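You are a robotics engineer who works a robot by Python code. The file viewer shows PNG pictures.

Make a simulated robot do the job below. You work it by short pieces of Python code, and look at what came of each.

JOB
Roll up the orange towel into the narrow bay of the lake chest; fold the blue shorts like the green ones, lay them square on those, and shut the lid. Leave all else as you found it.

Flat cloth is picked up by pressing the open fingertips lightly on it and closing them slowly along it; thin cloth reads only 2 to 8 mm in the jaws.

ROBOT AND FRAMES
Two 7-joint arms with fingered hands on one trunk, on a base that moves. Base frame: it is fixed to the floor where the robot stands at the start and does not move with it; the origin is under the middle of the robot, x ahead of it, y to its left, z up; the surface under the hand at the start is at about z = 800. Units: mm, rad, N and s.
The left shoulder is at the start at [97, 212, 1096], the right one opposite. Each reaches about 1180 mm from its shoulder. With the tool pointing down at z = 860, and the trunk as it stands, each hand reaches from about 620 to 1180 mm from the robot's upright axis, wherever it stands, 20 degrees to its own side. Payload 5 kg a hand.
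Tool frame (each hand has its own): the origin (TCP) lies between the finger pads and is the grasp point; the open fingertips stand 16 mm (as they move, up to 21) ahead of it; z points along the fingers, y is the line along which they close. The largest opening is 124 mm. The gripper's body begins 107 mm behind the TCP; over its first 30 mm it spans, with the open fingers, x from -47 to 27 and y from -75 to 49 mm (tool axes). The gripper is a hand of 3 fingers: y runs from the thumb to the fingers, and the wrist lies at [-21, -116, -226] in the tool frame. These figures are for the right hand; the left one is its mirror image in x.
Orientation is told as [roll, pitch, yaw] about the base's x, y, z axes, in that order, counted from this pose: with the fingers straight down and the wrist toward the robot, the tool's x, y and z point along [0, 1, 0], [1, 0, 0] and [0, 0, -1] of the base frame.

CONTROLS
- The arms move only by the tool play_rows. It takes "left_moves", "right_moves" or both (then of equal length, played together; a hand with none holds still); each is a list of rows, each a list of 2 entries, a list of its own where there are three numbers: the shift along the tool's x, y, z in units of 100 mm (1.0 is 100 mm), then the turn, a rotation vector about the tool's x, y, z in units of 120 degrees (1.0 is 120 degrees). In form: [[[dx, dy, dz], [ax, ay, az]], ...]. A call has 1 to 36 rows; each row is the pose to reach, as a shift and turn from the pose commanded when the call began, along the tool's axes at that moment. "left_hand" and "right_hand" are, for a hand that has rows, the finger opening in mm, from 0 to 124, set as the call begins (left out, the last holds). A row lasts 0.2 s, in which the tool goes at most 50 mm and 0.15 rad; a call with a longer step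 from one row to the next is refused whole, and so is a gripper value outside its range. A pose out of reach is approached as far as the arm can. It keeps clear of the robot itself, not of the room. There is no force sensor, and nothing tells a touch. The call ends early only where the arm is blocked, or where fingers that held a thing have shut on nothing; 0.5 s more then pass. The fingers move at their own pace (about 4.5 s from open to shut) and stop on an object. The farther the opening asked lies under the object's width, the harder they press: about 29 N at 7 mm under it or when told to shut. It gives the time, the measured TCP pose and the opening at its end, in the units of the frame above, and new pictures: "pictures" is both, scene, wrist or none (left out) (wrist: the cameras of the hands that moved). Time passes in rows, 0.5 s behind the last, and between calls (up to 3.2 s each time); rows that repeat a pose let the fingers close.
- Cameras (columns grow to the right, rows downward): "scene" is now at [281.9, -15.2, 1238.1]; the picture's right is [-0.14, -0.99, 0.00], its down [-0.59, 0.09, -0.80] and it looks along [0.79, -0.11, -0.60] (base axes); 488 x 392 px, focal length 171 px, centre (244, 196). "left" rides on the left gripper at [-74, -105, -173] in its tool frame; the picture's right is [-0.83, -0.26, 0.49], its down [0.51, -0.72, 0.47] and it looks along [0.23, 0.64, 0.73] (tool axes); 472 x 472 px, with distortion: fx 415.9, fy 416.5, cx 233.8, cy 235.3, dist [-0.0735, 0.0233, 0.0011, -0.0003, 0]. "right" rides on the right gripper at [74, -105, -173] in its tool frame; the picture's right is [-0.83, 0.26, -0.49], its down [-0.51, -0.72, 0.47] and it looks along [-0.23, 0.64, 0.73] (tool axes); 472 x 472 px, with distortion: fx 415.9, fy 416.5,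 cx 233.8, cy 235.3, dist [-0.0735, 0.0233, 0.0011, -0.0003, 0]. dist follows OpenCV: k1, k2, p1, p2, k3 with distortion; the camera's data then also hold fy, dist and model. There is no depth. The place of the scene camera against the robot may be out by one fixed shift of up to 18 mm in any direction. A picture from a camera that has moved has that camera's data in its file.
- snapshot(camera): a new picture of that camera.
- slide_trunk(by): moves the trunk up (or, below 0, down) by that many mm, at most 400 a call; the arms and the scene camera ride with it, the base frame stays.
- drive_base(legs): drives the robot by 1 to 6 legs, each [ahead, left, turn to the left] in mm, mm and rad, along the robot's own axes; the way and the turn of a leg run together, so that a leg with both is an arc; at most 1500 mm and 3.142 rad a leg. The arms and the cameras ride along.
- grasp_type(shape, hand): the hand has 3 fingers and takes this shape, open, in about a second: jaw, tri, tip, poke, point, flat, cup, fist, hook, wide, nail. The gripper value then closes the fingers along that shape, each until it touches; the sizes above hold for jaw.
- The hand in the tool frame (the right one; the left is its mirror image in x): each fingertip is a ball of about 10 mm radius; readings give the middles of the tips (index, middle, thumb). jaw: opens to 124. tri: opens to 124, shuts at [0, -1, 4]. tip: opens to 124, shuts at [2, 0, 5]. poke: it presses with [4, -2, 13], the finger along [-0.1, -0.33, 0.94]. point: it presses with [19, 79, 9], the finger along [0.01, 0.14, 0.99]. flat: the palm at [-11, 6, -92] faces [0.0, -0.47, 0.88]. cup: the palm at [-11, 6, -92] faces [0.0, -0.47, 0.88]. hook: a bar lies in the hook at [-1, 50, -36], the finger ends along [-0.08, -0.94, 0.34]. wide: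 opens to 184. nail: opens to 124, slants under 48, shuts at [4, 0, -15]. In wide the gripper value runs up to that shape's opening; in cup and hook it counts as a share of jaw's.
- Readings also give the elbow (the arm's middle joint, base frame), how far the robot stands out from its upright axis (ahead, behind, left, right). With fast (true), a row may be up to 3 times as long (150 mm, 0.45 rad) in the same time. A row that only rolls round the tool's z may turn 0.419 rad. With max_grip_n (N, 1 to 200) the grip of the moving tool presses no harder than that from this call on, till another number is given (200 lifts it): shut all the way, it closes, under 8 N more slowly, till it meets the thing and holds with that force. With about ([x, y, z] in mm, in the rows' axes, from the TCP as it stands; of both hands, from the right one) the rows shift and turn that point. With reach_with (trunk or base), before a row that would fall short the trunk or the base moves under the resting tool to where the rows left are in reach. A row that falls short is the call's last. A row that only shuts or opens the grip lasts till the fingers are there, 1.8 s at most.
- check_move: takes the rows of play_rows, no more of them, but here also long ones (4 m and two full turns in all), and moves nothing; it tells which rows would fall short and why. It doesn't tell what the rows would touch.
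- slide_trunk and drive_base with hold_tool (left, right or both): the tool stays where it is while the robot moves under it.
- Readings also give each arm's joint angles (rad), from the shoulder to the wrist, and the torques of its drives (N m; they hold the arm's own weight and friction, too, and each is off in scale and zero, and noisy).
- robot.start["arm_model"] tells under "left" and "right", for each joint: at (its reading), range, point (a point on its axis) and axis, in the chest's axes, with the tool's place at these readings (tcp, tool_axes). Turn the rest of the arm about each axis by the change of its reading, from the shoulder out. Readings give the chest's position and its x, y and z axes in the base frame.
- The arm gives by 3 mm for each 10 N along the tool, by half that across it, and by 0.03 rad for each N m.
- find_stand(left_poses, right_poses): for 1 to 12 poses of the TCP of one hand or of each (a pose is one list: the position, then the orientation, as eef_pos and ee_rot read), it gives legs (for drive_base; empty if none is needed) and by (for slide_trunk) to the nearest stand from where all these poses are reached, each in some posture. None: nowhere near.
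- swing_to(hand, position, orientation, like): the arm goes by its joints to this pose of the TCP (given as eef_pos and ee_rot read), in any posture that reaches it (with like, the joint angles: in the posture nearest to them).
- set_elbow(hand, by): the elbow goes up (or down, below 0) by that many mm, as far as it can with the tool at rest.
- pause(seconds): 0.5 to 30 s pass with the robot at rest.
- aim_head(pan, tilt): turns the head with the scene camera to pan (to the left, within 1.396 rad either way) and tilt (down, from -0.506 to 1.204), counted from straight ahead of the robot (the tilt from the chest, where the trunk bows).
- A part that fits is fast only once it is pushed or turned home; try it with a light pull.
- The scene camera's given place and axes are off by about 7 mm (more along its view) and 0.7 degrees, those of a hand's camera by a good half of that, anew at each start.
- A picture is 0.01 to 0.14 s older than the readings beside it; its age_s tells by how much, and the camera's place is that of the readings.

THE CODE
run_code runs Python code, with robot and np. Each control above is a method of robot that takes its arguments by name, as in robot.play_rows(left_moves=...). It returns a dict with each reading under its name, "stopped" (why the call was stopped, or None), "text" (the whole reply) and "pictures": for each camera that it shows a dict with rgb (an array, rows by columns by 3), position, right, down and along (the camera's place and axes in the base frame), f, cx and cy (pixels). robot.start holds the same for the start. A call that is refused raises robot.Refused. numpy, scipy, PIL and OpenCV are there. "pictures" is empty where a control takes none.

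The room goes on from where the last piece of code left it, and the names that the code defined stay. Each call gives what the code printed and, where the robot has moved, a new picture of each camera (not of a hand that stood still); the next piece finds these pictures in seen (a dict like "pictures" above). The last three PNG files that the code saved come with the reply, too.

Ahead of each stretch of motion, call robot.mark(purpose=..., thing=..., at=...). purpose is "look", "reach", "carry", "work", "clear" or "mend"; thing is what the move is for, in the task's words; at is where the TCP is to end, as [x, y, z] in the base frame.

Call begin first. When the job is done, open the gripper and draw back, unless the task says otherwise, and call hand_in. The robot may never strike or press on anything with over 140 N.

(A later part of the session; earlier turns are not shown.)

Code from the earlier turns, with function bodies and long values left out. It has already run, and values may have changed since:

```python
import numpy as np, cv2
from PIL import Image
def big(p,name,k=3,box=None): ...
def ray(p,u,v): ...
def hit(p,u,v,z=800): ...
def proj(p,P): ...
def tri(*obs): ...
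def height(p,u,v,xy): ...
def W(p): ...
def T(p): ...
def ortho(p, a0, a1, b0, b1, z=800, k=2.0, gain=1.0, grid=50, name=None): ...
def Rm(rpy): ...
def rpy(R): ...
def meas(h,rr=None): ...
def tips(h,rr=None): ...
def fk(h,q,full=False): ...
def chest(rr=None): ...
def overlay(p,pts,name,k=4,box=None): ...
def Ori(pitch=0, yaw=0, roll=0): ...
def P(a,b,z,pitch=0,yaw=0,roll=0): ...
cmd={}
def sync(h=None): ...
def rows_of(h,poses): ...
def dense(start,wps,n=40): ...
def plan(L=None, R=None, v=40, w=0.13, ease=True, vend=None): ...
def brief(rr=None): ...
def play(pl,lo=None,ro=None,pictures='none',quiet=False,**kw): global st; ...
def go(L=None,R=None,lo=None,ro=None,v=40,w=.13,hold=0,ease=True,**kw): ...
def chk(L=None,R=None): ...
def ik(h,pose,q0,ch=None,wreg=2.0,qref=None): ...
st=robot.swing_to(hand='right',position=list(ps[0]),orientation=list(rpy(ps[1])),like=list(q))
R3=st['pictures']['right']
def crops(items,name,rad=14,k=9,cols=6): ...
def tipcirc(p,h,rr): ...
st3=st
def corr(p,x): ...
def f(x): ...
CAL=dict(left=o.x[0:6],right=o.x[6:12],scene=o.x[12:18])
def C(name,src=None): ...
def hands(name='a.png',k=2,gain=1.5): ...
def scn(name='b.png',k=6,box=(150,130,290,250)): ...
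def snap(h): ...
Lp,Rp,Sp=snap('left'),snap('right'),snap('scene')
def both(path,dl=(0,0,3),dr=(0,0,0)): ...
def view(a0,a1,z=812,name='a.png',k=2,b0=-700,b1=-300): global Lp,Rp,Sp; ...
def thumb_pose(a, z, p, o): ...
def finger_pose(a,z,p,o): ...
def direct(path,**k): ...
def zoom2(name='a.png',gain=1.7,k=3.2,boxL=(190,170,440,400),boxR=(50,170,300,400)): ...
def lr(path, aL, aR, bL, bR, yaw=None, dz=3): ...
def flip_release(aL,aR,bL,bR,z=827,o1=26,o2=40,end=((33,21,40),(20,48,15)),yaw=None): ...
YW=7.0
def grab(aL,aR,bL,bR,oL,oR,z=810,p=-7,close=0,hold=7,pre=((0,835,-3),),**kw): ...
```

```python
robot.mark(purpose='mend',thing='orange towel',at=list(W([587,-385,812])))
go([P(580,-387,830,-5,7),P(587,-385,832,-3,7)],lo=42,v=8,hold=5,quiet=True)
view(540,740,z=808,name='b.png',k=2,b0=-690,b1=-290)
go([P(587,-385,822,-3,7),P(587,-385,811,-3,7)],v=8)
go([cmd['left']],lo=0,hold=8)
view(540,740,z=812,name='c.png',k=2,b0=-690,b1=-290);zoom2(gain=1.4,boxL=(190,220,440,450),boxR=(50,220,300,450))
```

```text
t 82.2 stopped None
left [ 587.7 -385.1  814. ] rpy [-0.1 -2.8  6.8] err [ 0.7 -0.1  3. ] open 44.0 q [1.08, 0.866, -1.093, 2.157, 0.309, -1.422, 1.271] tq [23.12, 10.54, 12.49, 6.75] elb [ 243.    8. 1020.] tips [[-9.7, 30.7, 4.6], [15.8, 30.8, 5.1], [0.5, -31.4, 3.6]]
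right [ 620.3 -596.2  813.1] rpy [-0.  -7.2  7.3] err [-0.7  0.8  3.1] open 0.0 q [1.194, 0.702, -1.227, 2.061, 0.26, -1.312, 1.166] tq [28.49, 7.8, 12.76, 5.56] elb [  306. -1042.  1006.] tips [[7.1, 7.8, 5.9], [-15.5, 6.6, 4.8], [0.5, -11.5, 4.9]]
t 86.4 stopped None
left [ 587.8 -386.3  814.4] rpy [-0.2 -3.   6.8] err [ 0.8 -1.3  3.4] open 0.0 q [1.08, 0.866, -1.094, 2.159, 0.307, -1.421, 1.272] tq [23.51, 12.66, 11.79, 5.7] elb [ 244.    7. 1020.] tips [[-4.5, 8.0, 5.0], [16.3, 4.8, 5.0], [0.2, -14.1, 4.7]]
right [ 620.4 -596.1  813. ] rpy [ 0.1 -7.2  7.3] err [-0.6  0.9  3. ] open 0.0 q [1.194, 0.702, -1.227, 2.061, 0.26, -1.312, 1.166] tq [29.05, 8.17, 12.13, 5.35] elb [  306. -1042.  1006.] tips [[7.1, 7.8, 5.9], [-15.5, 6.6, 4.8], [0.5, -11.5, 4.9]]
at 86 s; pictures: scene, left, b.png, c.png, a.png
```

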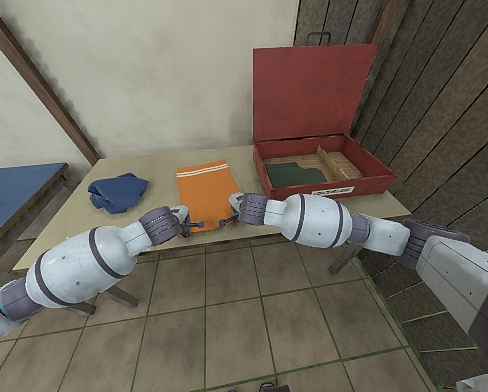

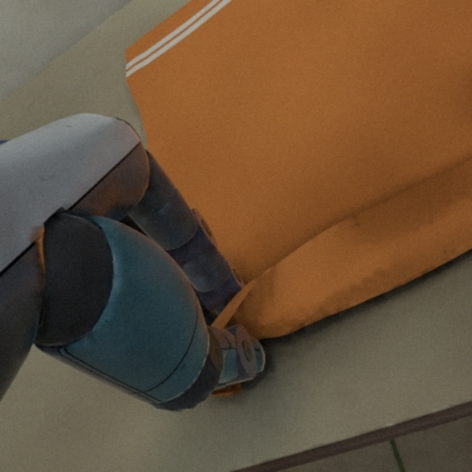

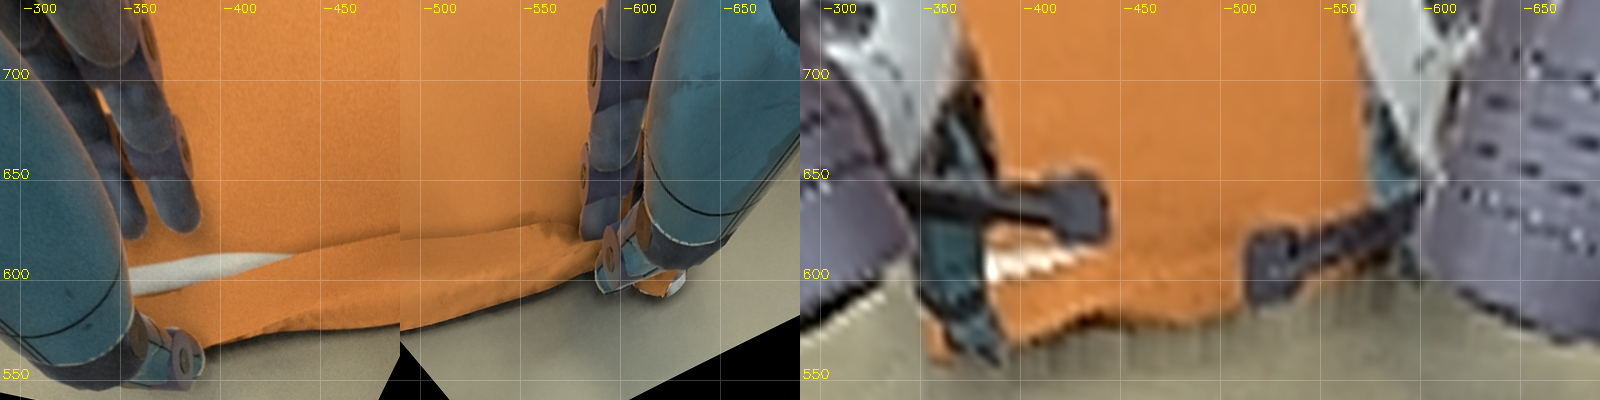

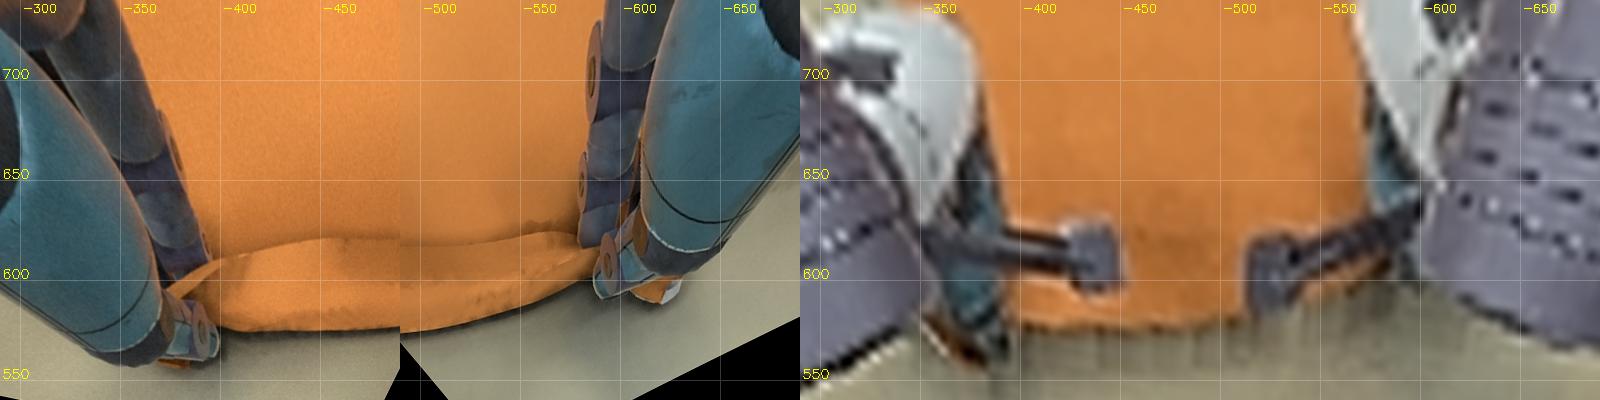

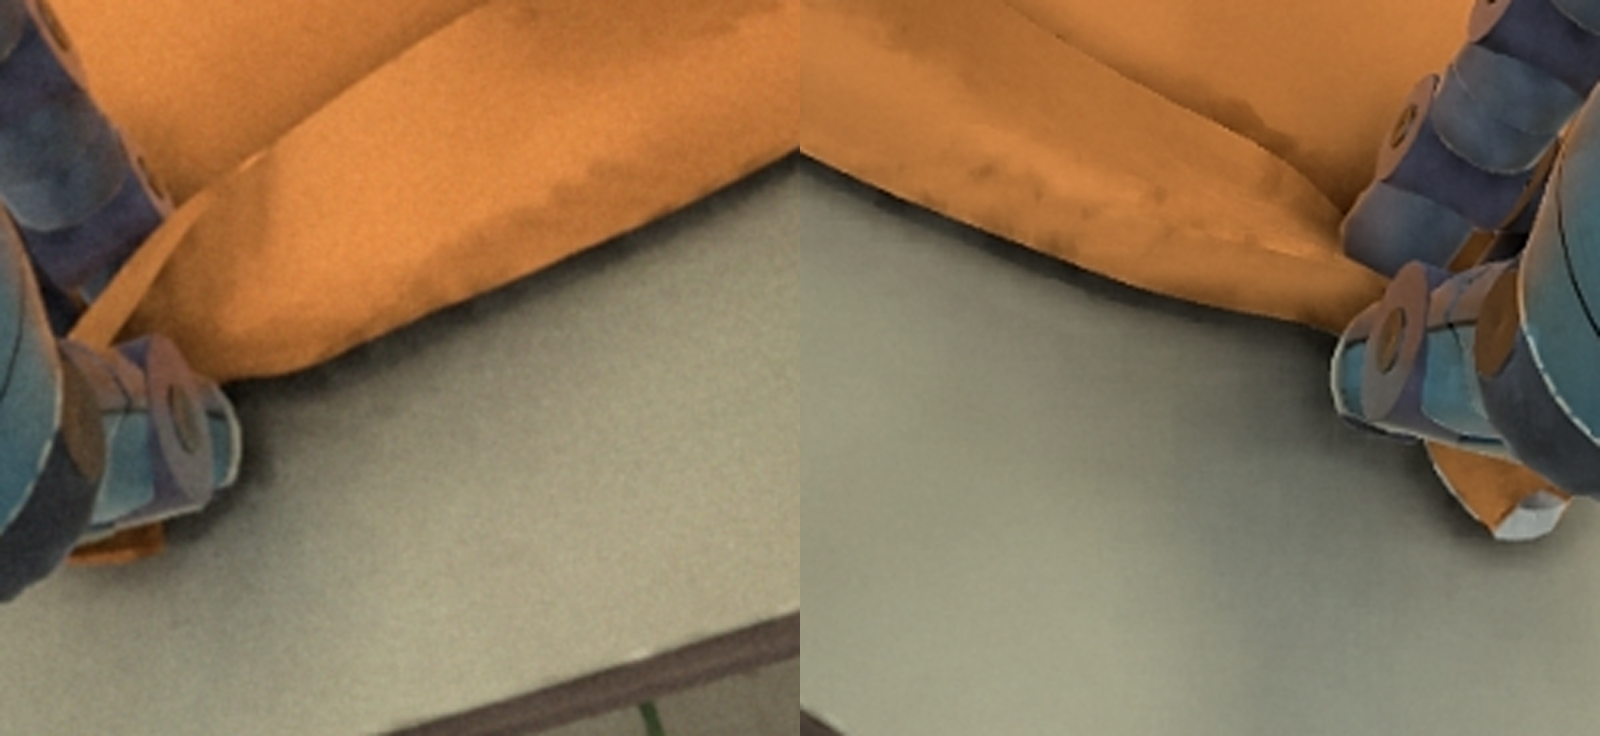

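```python
YW=8.0
def flip(aL,aR,bL,bR,cL,cR,zt=842,zl=824):
    c,sn=np.cos(np.radians(YW)),np.sin(np.radians(YW))
    prof=[(0,zt-16,0),(.12,zt-4,16),(.42,zt,32),(.76,zt-6,45),(1,zl,50)]
    robot.mark(purpose='work',thing='orange towel',at=list(W([aR+cR*c,bR+cR*sn,zl])))
    L=[P(aL+f*cL*c,bL+f*cL*sn,z+3,p,YW) for f,z,p in prof];R=[P(aR+f*cR*c,bR+f*cR*sn,z,p,YW) for f,z,p in prof]
    go(L,R,v=14,w=.125,quiet=True)
    return aL+cL*c,aR+cR*c,bL+cL*sn,bR+cR*sn
e=flip(587,621,-384,-598,38,44)
flip_release(*e,z=824)
view(540,1100,z=808,name='c.png',k=1.7,b0=-680,b1=-240);hands(k=1.7)
```

```text
t 93.0 stopped None
left [ 644.4 -375.   875.7] rpy [ 0.2 15.2  7.8] err [-0.1  1.   0.7] open 41.0 q [1.288, 0.777, -0.998, 1.93, 0.789, -1.587, 1.065] tq [35.19, 8.23, 17.55, 6.05] elb [ 314.  -22. 1054.] tips [[-9.7, 29.5, 5.3], [15.4, 30.0, 4.8], [0.4, -30.7, 3.3]]
right [ 684.1 -588.9  870.9] rpy [-0.1 15.2  8.1] err [-0.3  0.2 -1.1] open 40.5 q [1.435, 0.559, -1.159, 1.758, 0.822, -1.503, 0.909] tq [42.39, 2.51, 17.67, 5.29] elb [ 394. -985. 1062.] tips [[10.1, 29.4, 4.3], [-15.1, 30.1, 5.8], [0.5, -30.6, 2.5]]
at 93 s; pictures: scene, right, left, c.png, a.png
```

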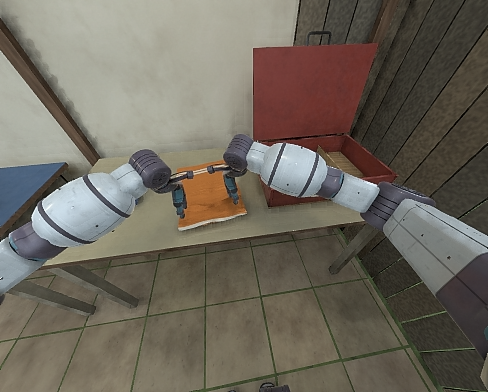

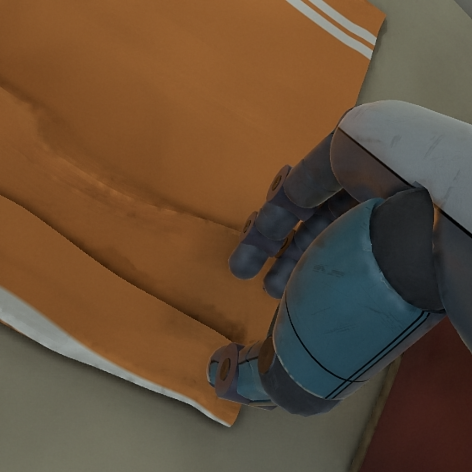

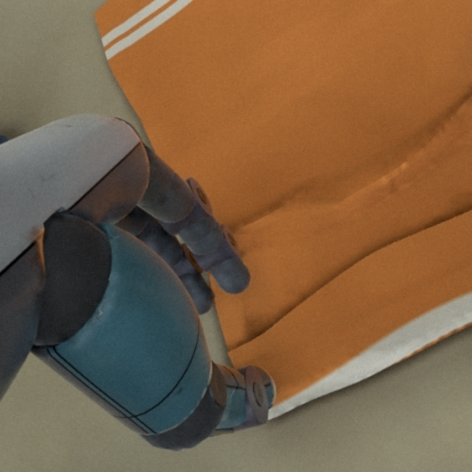

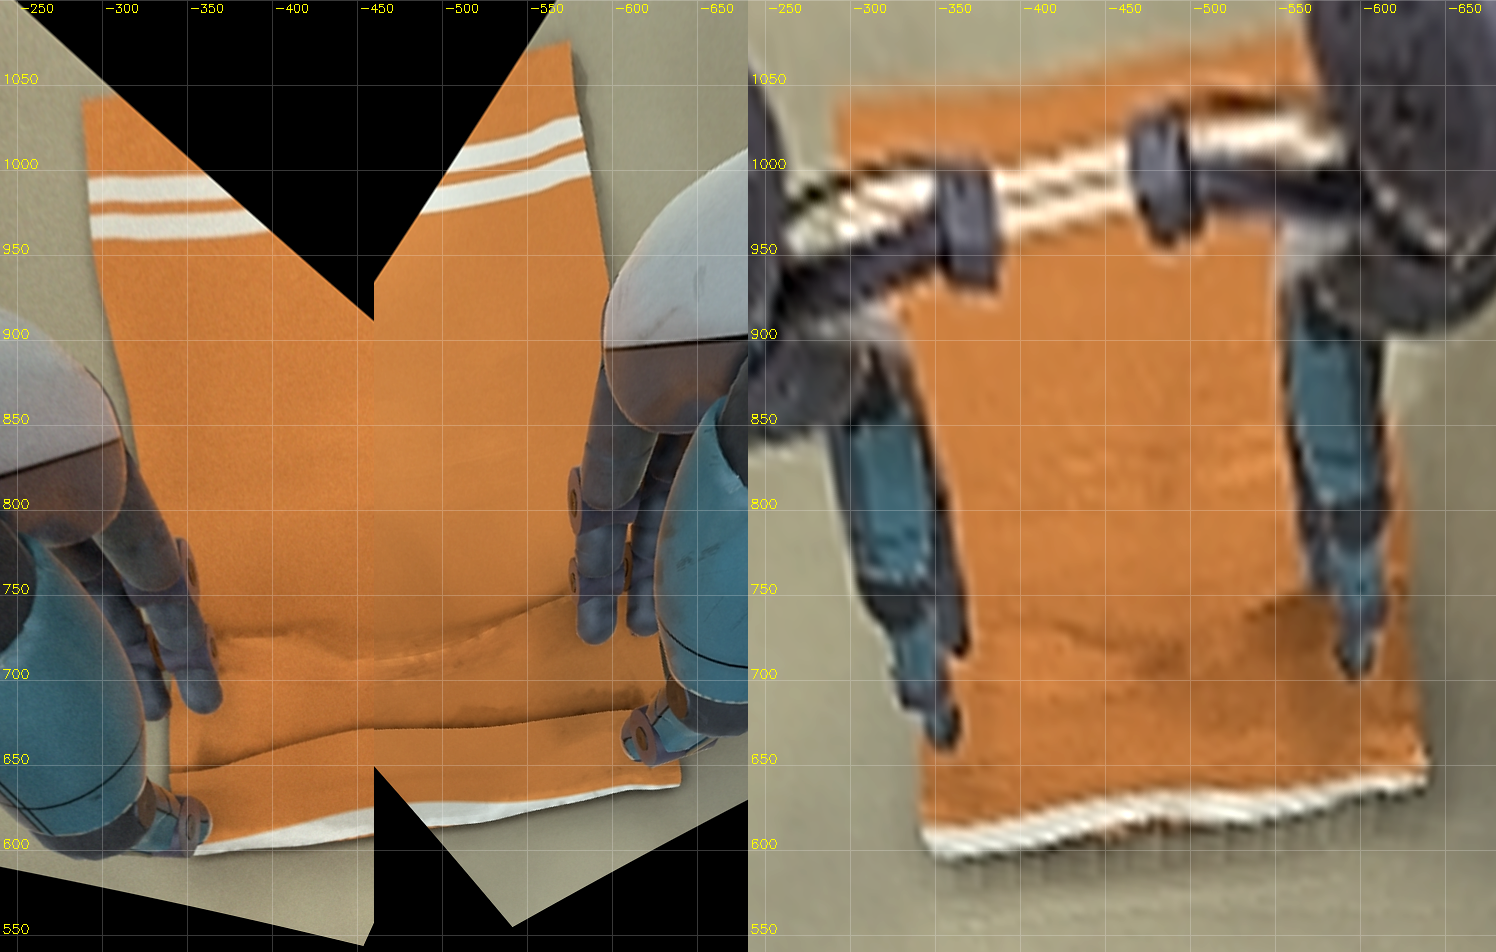

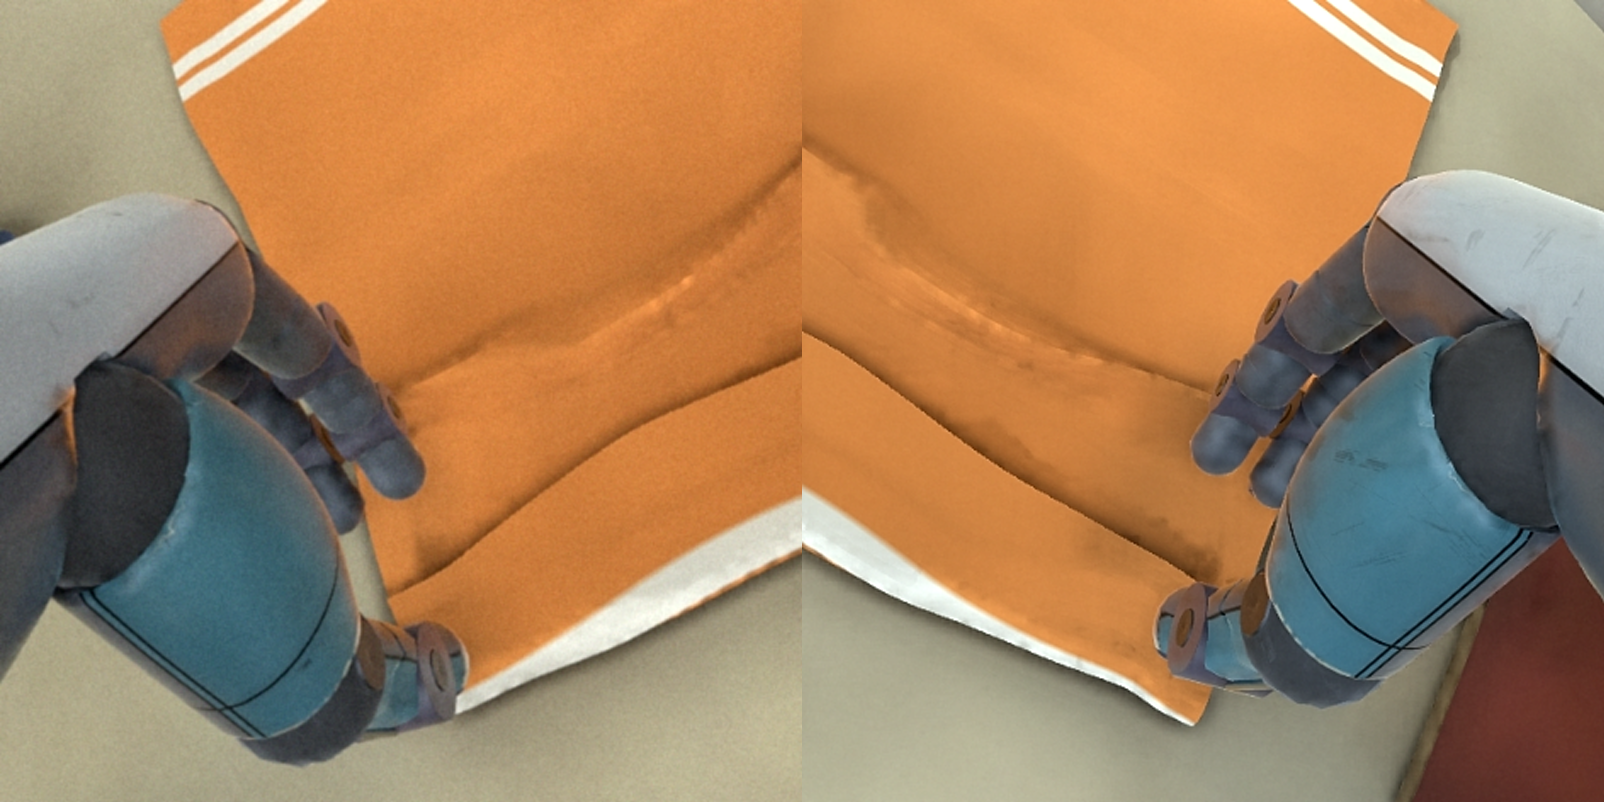

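```python
def toolcam(p,h,rr):
    o,R=meas(h,rr); q=dict(p); q['position']=R.T@(p['position']-o)
    for k in ('right','down','along'): q[k]=R.T@p[k]
    return q
TC=toolcam(corr(R3,CAL['right']),'right',st3)
def onx(u,v,x):
    d=ray(TC,u,v);o=TC['position'];return (o+d*(x-o[0])/d[0]).round(0)
for n,uv in dict(closedPIP=(268,212),closedDIP=(236,262),o40PIP=(279,180),o40DIP=(249,223),thumbIP=(236,325),thumbMCP=(266,345)).items():
    print(n,[onx(*uv,x) for x in ((17,20) if 'thumb' not in n else (10,14))])
def project_tool(P_):
    return proj(TC,P_).round()
print(project_tool([[8,7,5],[8,30,5]]))
```

```text
closedPIP [array([ 17.,  37., -31.]), array([ 20.,  29., -38.])]
closedDIP [array([17., 15., -9.]), array([ 20.,   8., -18.])]
o40PIP [array([ 17.,  61., -32.]), array([ 20.,  52., -40.])]
o40DIP [array([17., 45., -8.]), array([ 20.,  36., -17.])]
thumbIP [array([ 10., -22., -18.]), array([ 14., -28., -28.])]
thumbMCP [array([ 10., -42., -51.]), array([ 14., -47., -59.])]
[[233. 293.]
 [244. 261.]]
at 93 s; pictures: none, as the robot has not moved
```

```python
view(480,700,z=799.5,name='c.png',k=2,b0=-690,b1=-290)
YW=0
pth=[(0,840,-20),(-20,815,-45),(-110,806,-45),(-100,840,-20),(-70,855,10),(-40,835,40)]
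yy=chk(*lr(pth,625,625,-383,-597))
for h,b in (('left',-383),('right',-597)):
    q=np.array(st[h+'_joint angles'])
    for x,z,p in pth:
        q,e,pts=ik(h,P(625+x,b,z,p),q); print(h,x,z,p,q,round(e,1),T(pts[3]),T(pts[6]))
```

```text
every row is in reach
left fingertips at the last pose, as now bent (base frame): [[553.0, -463.0, 815.0], [556.0, -438.0, 815.0], [509.0, -449.0, 856.0]]
right fingertips at the last pose, as now bent (base frame): [[527.0, -658.0, 812.0], [525.0, -682.0, 811.0], [481.0, -661.0, 852.0]]
left 0 840 -20 [ 1.01  0.91 -1.08  2.18 -0.   -1.21  1.28] 0.0 [ 217.39   21.96 1018.41] [ 485.24 -361.62  982.34]
left -20 815 -45 [ 0.81  0.91 -1.17  2.13 -0.79 -1.12  1.66] 0.0 [159.67  21.16 982.98] [ 418.18 -361.62  884.93]
left -110 806 -45 [ 0.68  0.97 -1.22  2.25 -0.93 -1.22  1.7 ] 0.0 [115.2   38.72 988.12] [ 328.18 -361.62  875.91]
left -100 840 -20 [ 0.93  1.   -1.16  2.38 -0.13 -1.31  1.38] 0.0 [ 175.79   49.83 1031.61] [ 385.21 -361.62  982.3 ]
left -70 855 10 [ 1.16  0.89 -1.02  2.19  0.67 -1.51  1.09] 0.0 [ 257.04   17.95 1047.26] [ 505.09 -361.62 1048.13]
left -40 835 40 [ 1.27  0.7  -0.99  1.75  1.1  -1.75  0.86] 0.0 [ 328.69  -51.21 1034.4 ] [ 638.35 -361.61 1027.22]
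right 0 840 -20 [ 1.15  0.69 -1.26  2.13 -0.06 -1.41  1.34] 0.0 [  296.51 -1037.22   989.92] [ 485.22 -618.28  982.31]
right -20 815 -45 [ 1.02  0.7  -1.42  2.08 -0.76 -1.35  1.62] 0.0 [  249.09 -1041.69   955.29] [ 418.17 -618.28  884.9 ]
right -110 806 -45 [ 0.91  0.73 -1.49  2.2  -0.89 -1.46  1.61] 0.0 [  208.91 -1052.94   940.27] [ 328.17 -618.29  875.88]
right -100 840 -20 [ 1.07  0.73 -1.33  2.33 -0.18 -1.55  1.39] 0.0 [  262.45 -1053.2    975.98] [ 385.19 -618.28  982.28]
right -70 855 10 [ 1.21  0.64 -1.09  2.14  0.57 -1.67  1.19] 0.0 [  322.69 -1021.15  1000.98] [ 505.06 -618.28 1048.12]
right -40 835 40 [ 1.27  0.49 -0.99  1.71  1.01 -1.83  0.97] 0.0 [ 367.93 -957.24 1000.08] [ 638.31 -618.28 1027.21]
at 93 s; pictures: scene, c.png
```

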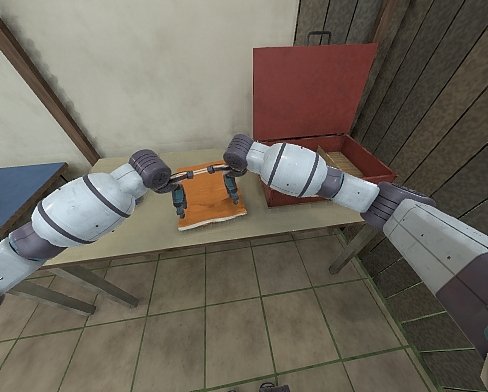

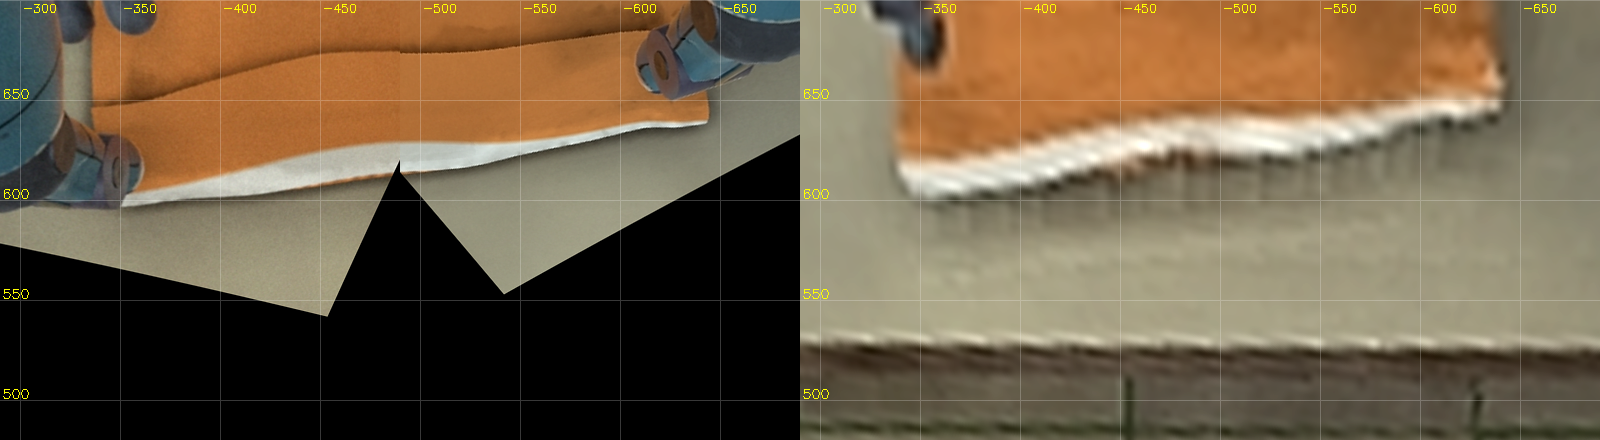

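```python
EDGE=525.5
def fp(a,b,z,p,o,yaw=0):
    x,zz,_=finger_pose(0,z,p,o); c,sn=np.cos(np.radians(yaw)),np.sin(np.radians(yaw))
    return P(a+x*c,b+x*sn,zz,p,yaw)
def to_edge(nL,nR,bL,bR,zf,o=26,off=32,bL2=None,bR2=None,yaw=0,pend=-50,xend=-1,hover=22):
    # nL,nR: back fold of the bundle at each hand; zf: finger-ball centre height (right hand) when pressing
    bL2=bL if bL2 is None else bL2; bR2=bR if bR2 is None else bR2
    robot.mark(purpose='reach',thing='orange towel',at=list(fp(nR+off,bR,zf,0,o)[0]))
    go([fp(nL+off,bL,zf+3+hover,1,o,yaw),fp(nL+off,bL,zf+3+7,0,o,yaw),fp(nL+off,bL,zf+3,0,o,yaw)],
       [fp(nR+off,bR,zf+hover,1,o,yaw),fp(nR+off,bR,zf+7,0,o,yaw),fp(nR+off,bR,zf,0,o,yaw)],lo=o,ro=o,v=[25,14,7],w=.13)
    robot.mark(purpose='work',thing='orange towel',at=list(fp(EDGE+xend,bR2,zf,pend,o)[0]))
    pr=[(EDGE+36,0),(EDGE+24,pend*.3),(EDGE+12,pend*.62),(EDGE+xend,pend)]
    go([fp(a,bL2,zf+3,p,o) for a,p in pr],[fp(a,bR2,zf,p,o) for a,p in pr],v=14,w=.11)
to_edge(602,632,-383,-595,808.8,bL2=-383,bR2=-597,yaw=6)
view(470,1060,z=804,name='c.png',k=1.6,b0=-690,b1=-250);hands(k=1.7)
```

```text
t 94.6 stopped None
left [ 611.5 -385.1  818. ] rpy [0.1 0.1 5.7] err [-0.2  0.3  1.2] open 28.1 q [1.134, 0.845, -1.086, 2.091, 0.41, -1.41, 1.206] tq [28.76, 10.98, 15.02, 8.08] elb [ 261.   -0. 1027.] tips [[-7.8, 21.7, 4.9], [15.9, 21.8, 4.6], [0.0, -24.6, 2.3]]
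right [ 640.7 -597.4  814.4] rpy [-0.3  0.2  6.2] err [-0.9 -0.   0.6] open 26.5 q [1.276, 0.665, -1.23, 1.97, 0.443, -1.356, 1.115] tq [33.71, 6.44, 14.72, 6.27] elb [  335. -1028.  1023.] tips [[9.4, 22.5, 4.4], [-15.8, 22.0, 4.6], [-0.6, -23.2, 2.1]]
t 98.5 stopped None
left [ 505.9 -383.1  797.8] rpy [ -0.3 -49.9   0.3] err [-0.3 -0.1  0. ] open 26.7 q [0.653, 0.955, -1.25, 2.206, -1.086, -1.243, 1.784] tq [14.92, 18.2, 9.05, 12.33] elb [106.  34. 980.] tips [[-7.8, 21.7, 4.9], [15.9, 21.8, 4.6], [0.0, -24.6, 2.3]]
right [ 505.8 -597.5  795.2] rpy [ -0.  -50.    0.5] err [-0.4 -0.5  0.4] open 27.3 q [0.93, 0.73, -1.578, 2.152, -1.018, -1.491, 1.7] tq [19.53, 7.96, 8.77, 10.57] elb [  213. -1052.   941.] tips [[9.4, 22.5, 4.4], [-15.8, 22.0, 4.6], [0.3, -24.3, 3.2]]
at 98 s; pictures: scene, right, left, c.png, a.png
```

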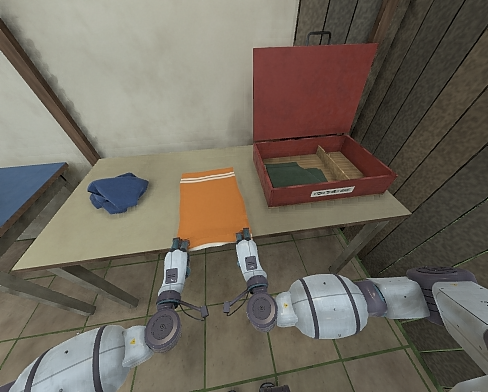

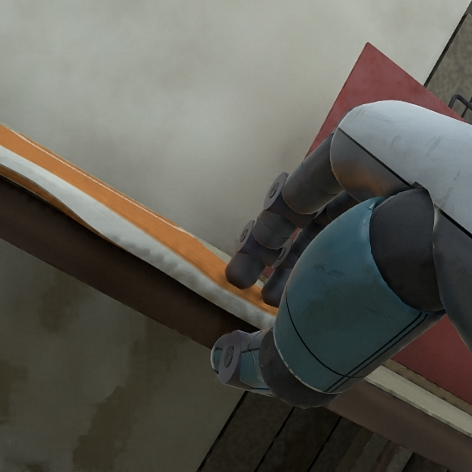

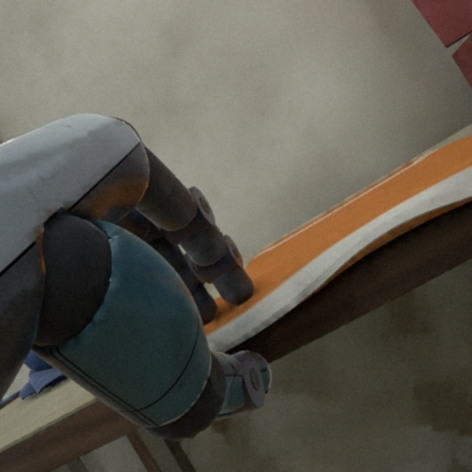

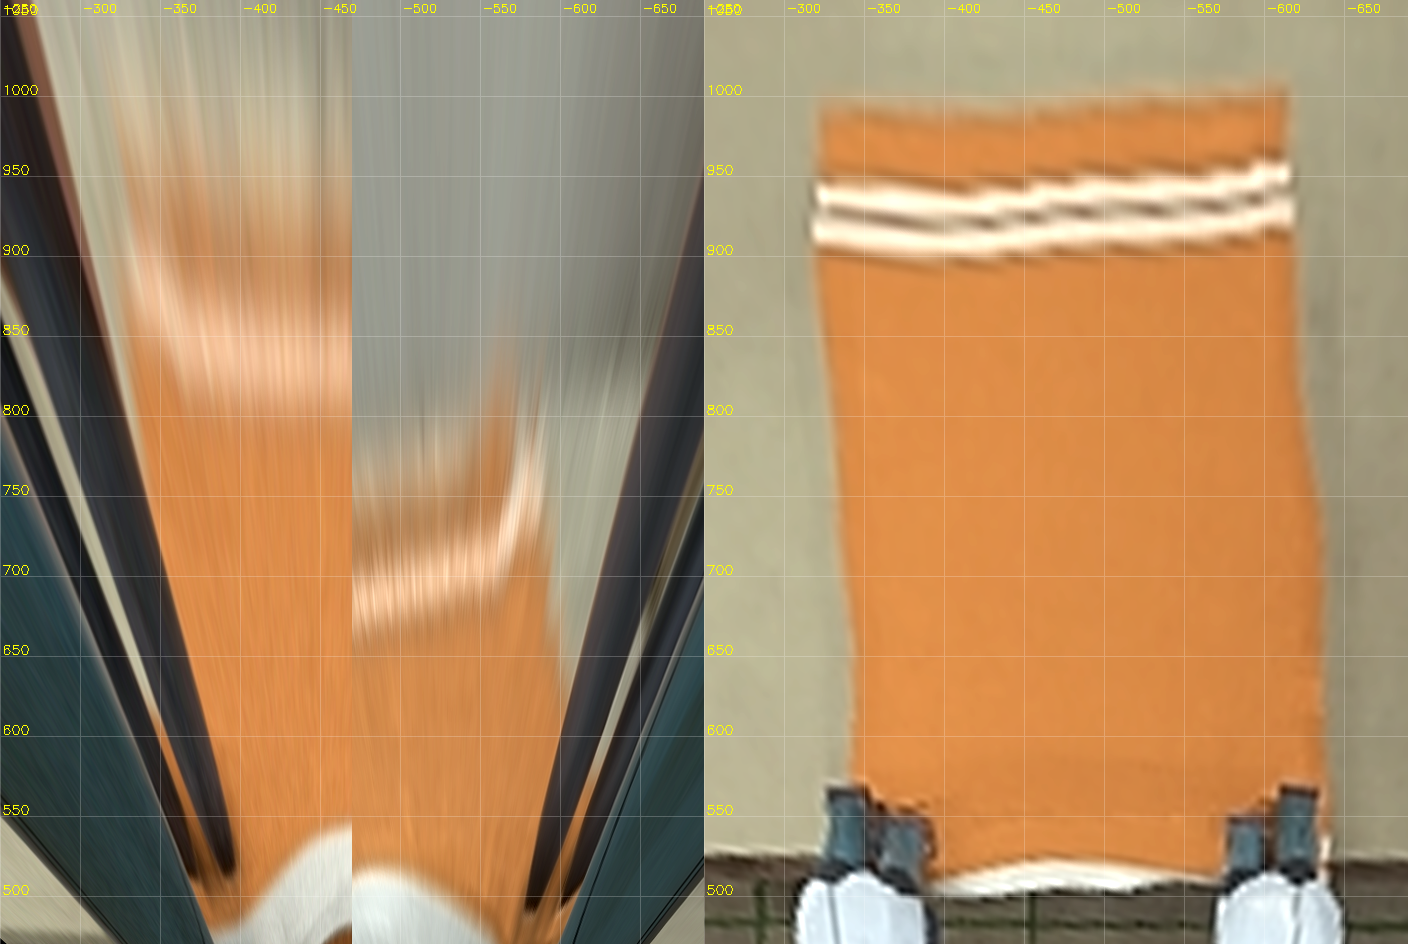

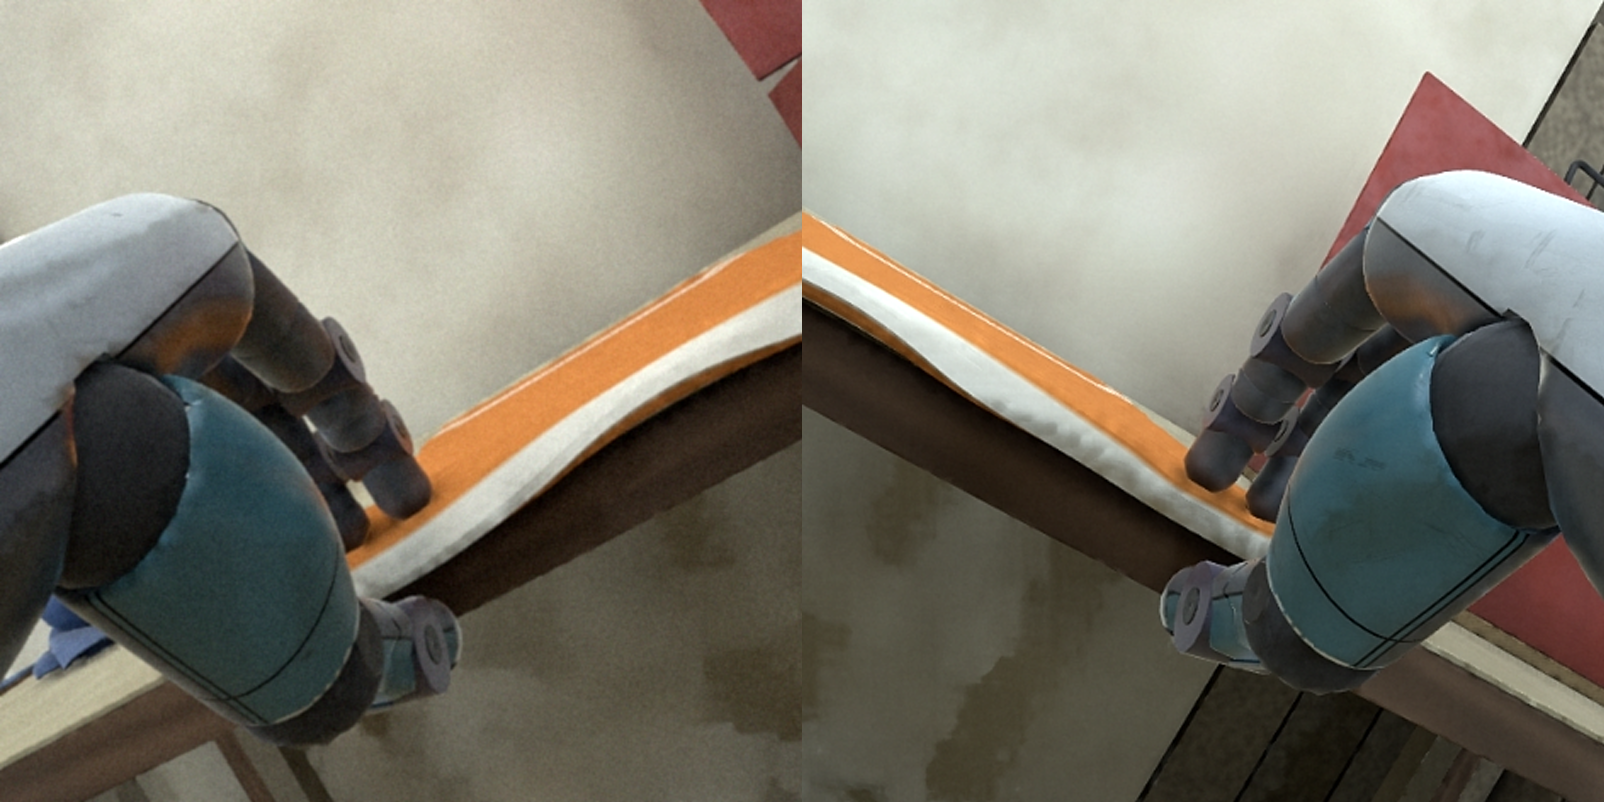

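```python
def edge_close(bL,bR,zf,o0=26,o1=2,p=-50,x0=-1,x1=-2,cl=0,n=None,**kw):
    n=n or int(np.ceil((o0-o1)/4.8))
    os_=[o0+(o1-o0)*min(1,i/n) for i in range(1,n+3)]; xs=[x0+(x1-x0)*min(1,i/n) for i in range(1,n+3)]
    return play(dict(left=[fp(EDGE+x,bL,zf+3,p,o) for o,x in zip(os_,xs)],right=[fp(EDGE+x,bR,zf,p,o) for o,x in zip(os_,xs)]),lo=cl,ro=cl,**kw)
edge_close(-383,-597,809.3)
view(470,700,z=804,name='c.png',k=2,b0=-690,b1=-290);zoom2(gain=1.6,boxL=(170,200,420,430),boxR=(60,200,310,430))
```

```text
t 100.4 stopped None
left [ 512.4 -382.9  809.1] rpy [ -0.3 -50.1   0.5] err [-0.6  0.1  1.6] open 0.0 q [0.663, 0.958, -1.236, 2.22, -1.063, -1.237, 1.766] tq [14.29, 17.69, 8.9, 10.78] elb [109.  36. 982.] tips [[-8.5, 7.8, 6.3], [16.1, 5.9, 5.2], [-1.1, -13.4, 3.8]]
right [ 510.9 -597.6  805.7] rpy [ -0.  -50.    0.3] err [-2.  -0.6  1.2] open 0.0 q [0.937, 0.733, -1.564, 2.166, -1.002, -1.485, 1.684] tq [19.44, 9.13, 9.16, 9.65] elb [  215. -1053.   944.] tips [[8.9, 6.9, 6.4], [-14.1, 5.0, 5.3], [1.4, -13.1, 4.9]]
at 100 s; pictures: scene, right, left, c.png, a.png
```

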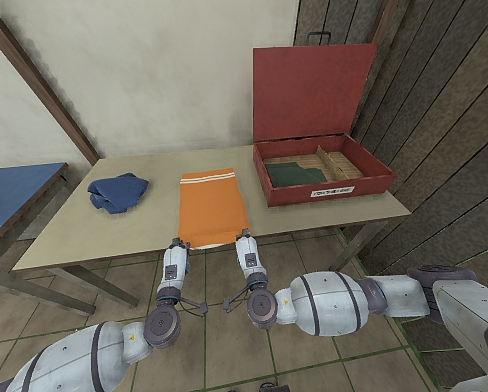

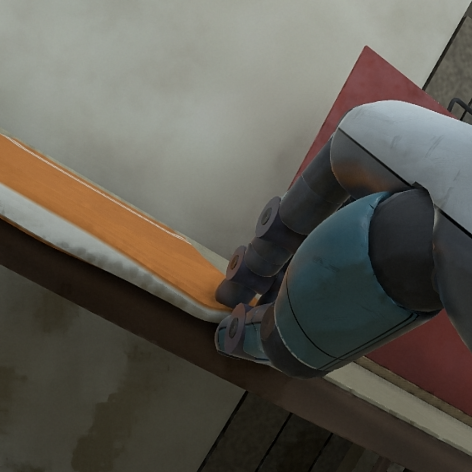

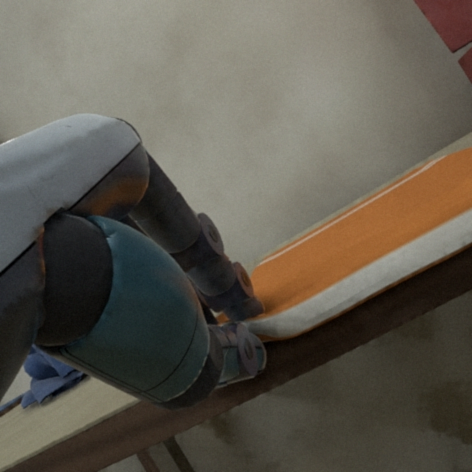

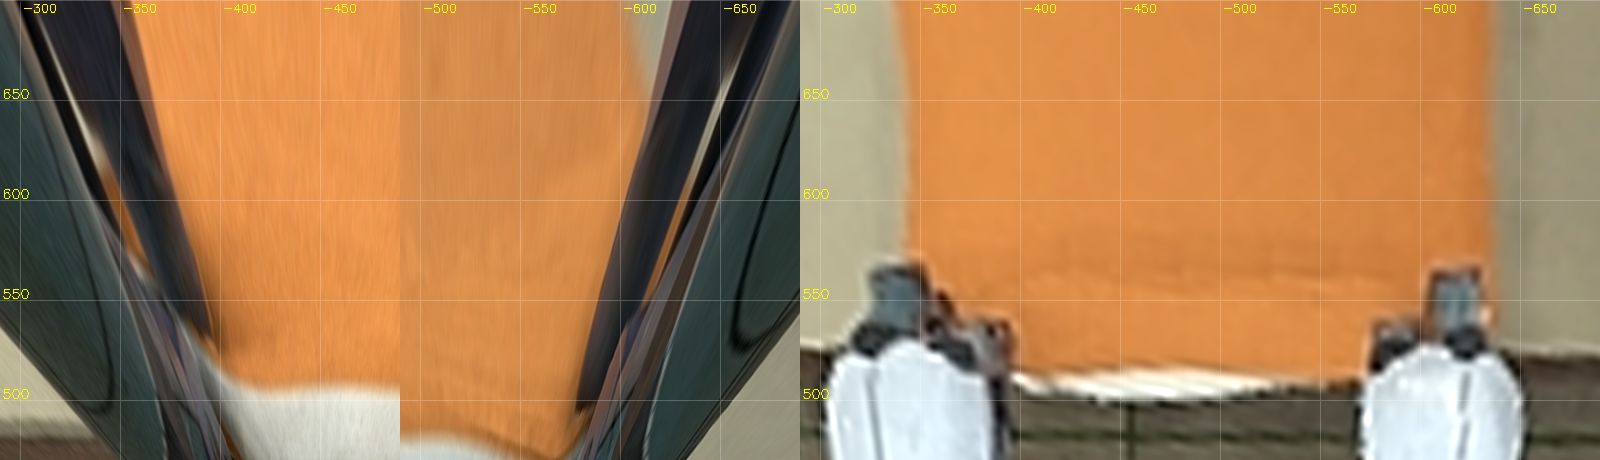

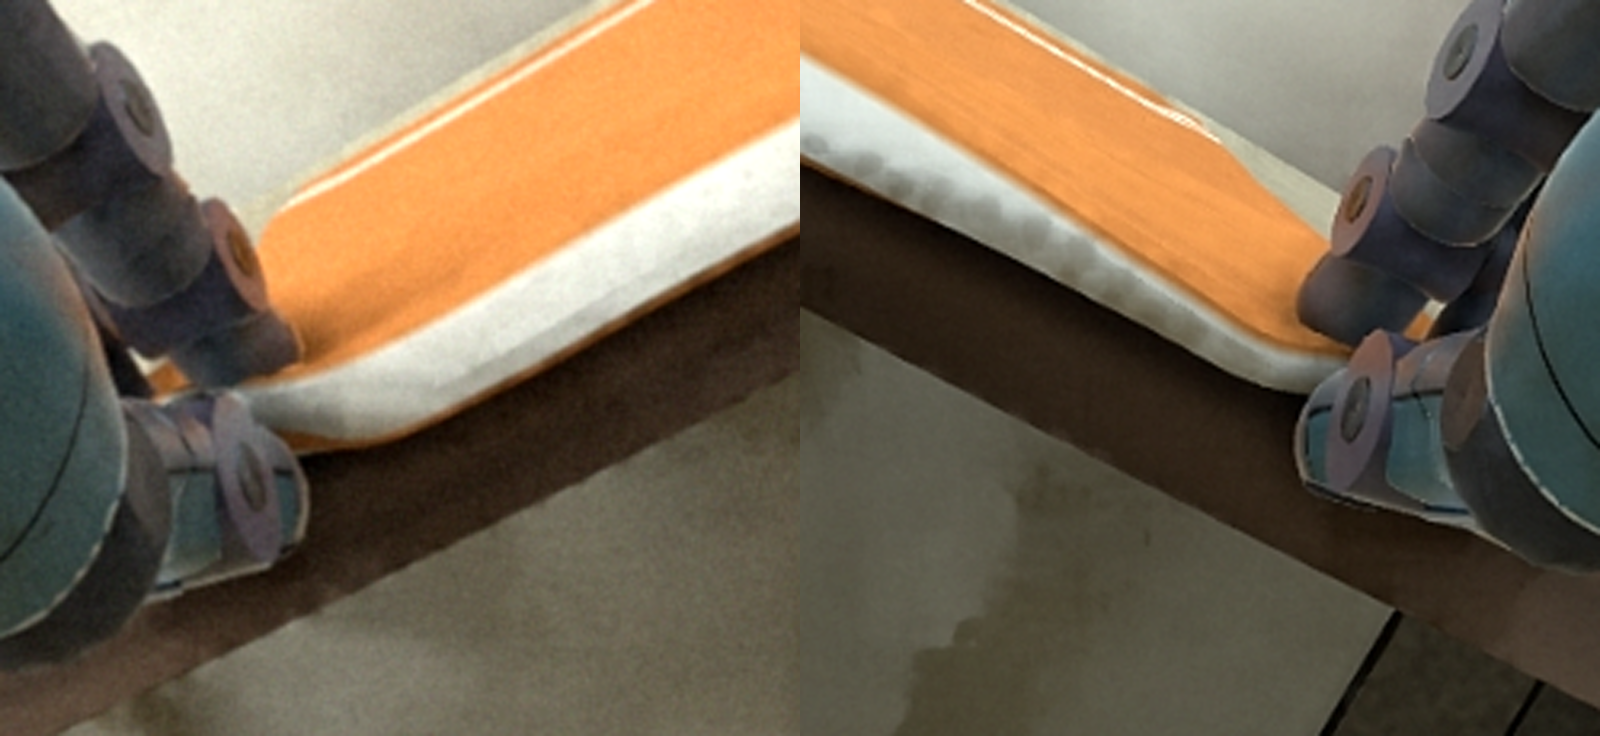

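```python
def pp(a,b,z,p,yaw=0,y=-3.5,t=4.5):
    c,sn=np.cos(np.radians(p)),np.sin(np.radians(p))
    return P(a-(y*c-t*sn),b,z-(-y*sn-t*c),p,yaw)
path=[(517,815,-43),(524,828,-26),(537,836,-6),(551,837,11),(562,832,26),(570,824,38)]
robot.mark(purpose='work',thing='orange towel',at=list(pp(570,-597,824,38)[0]))
go([pp(a,-382.5,z+3,p) for a,z,p in path],[pp(a,-597.5,z,p) for a,z,p in path],v=12,w=.125)
view(490,690,z=812,name='c.png',k=2,b0=-690,b1=-290);hands(k=1.7);_=scn(k=8,box=(160,185,270,265))
```

```text
t 104.3 stopped None
left [ 576.1 -381.7  828.2] rpy [-0.3 38.1 -0.1] err [ 0.6  0.8 -0.2] open 0.0 q [1.276, 0.735, -1.033, 1.794, 1.094, -1.696, 0.89] tq [35.7, 8.4, 16.45, 6.85] elb [ 321.  -38. 1042.] tips [[-8.2, 5.0, 6.2], [17.2, 2.9, 2.9], [0.4, -15.2, 4.8]]
right [ 574.8 -597.3  823.9] rpy [ 0.2 37.9  0.2] err [-0.7  0.2 -1.5] open 0.0 q [1.314, 0.543, -1.101, 1.752, 1.037, -1.738, 1.03] tq [39.96, 3.52, 16.22, 6.01] elb [ 370. -979. 1020.] tips [[8.9, 5.4, 5.3], [-14.8, 5.1, 4.7], [-0.1, -12.9, 4.6]]
at 106 s; pictures: scene, right, left, c.png, a.png, b.png
```

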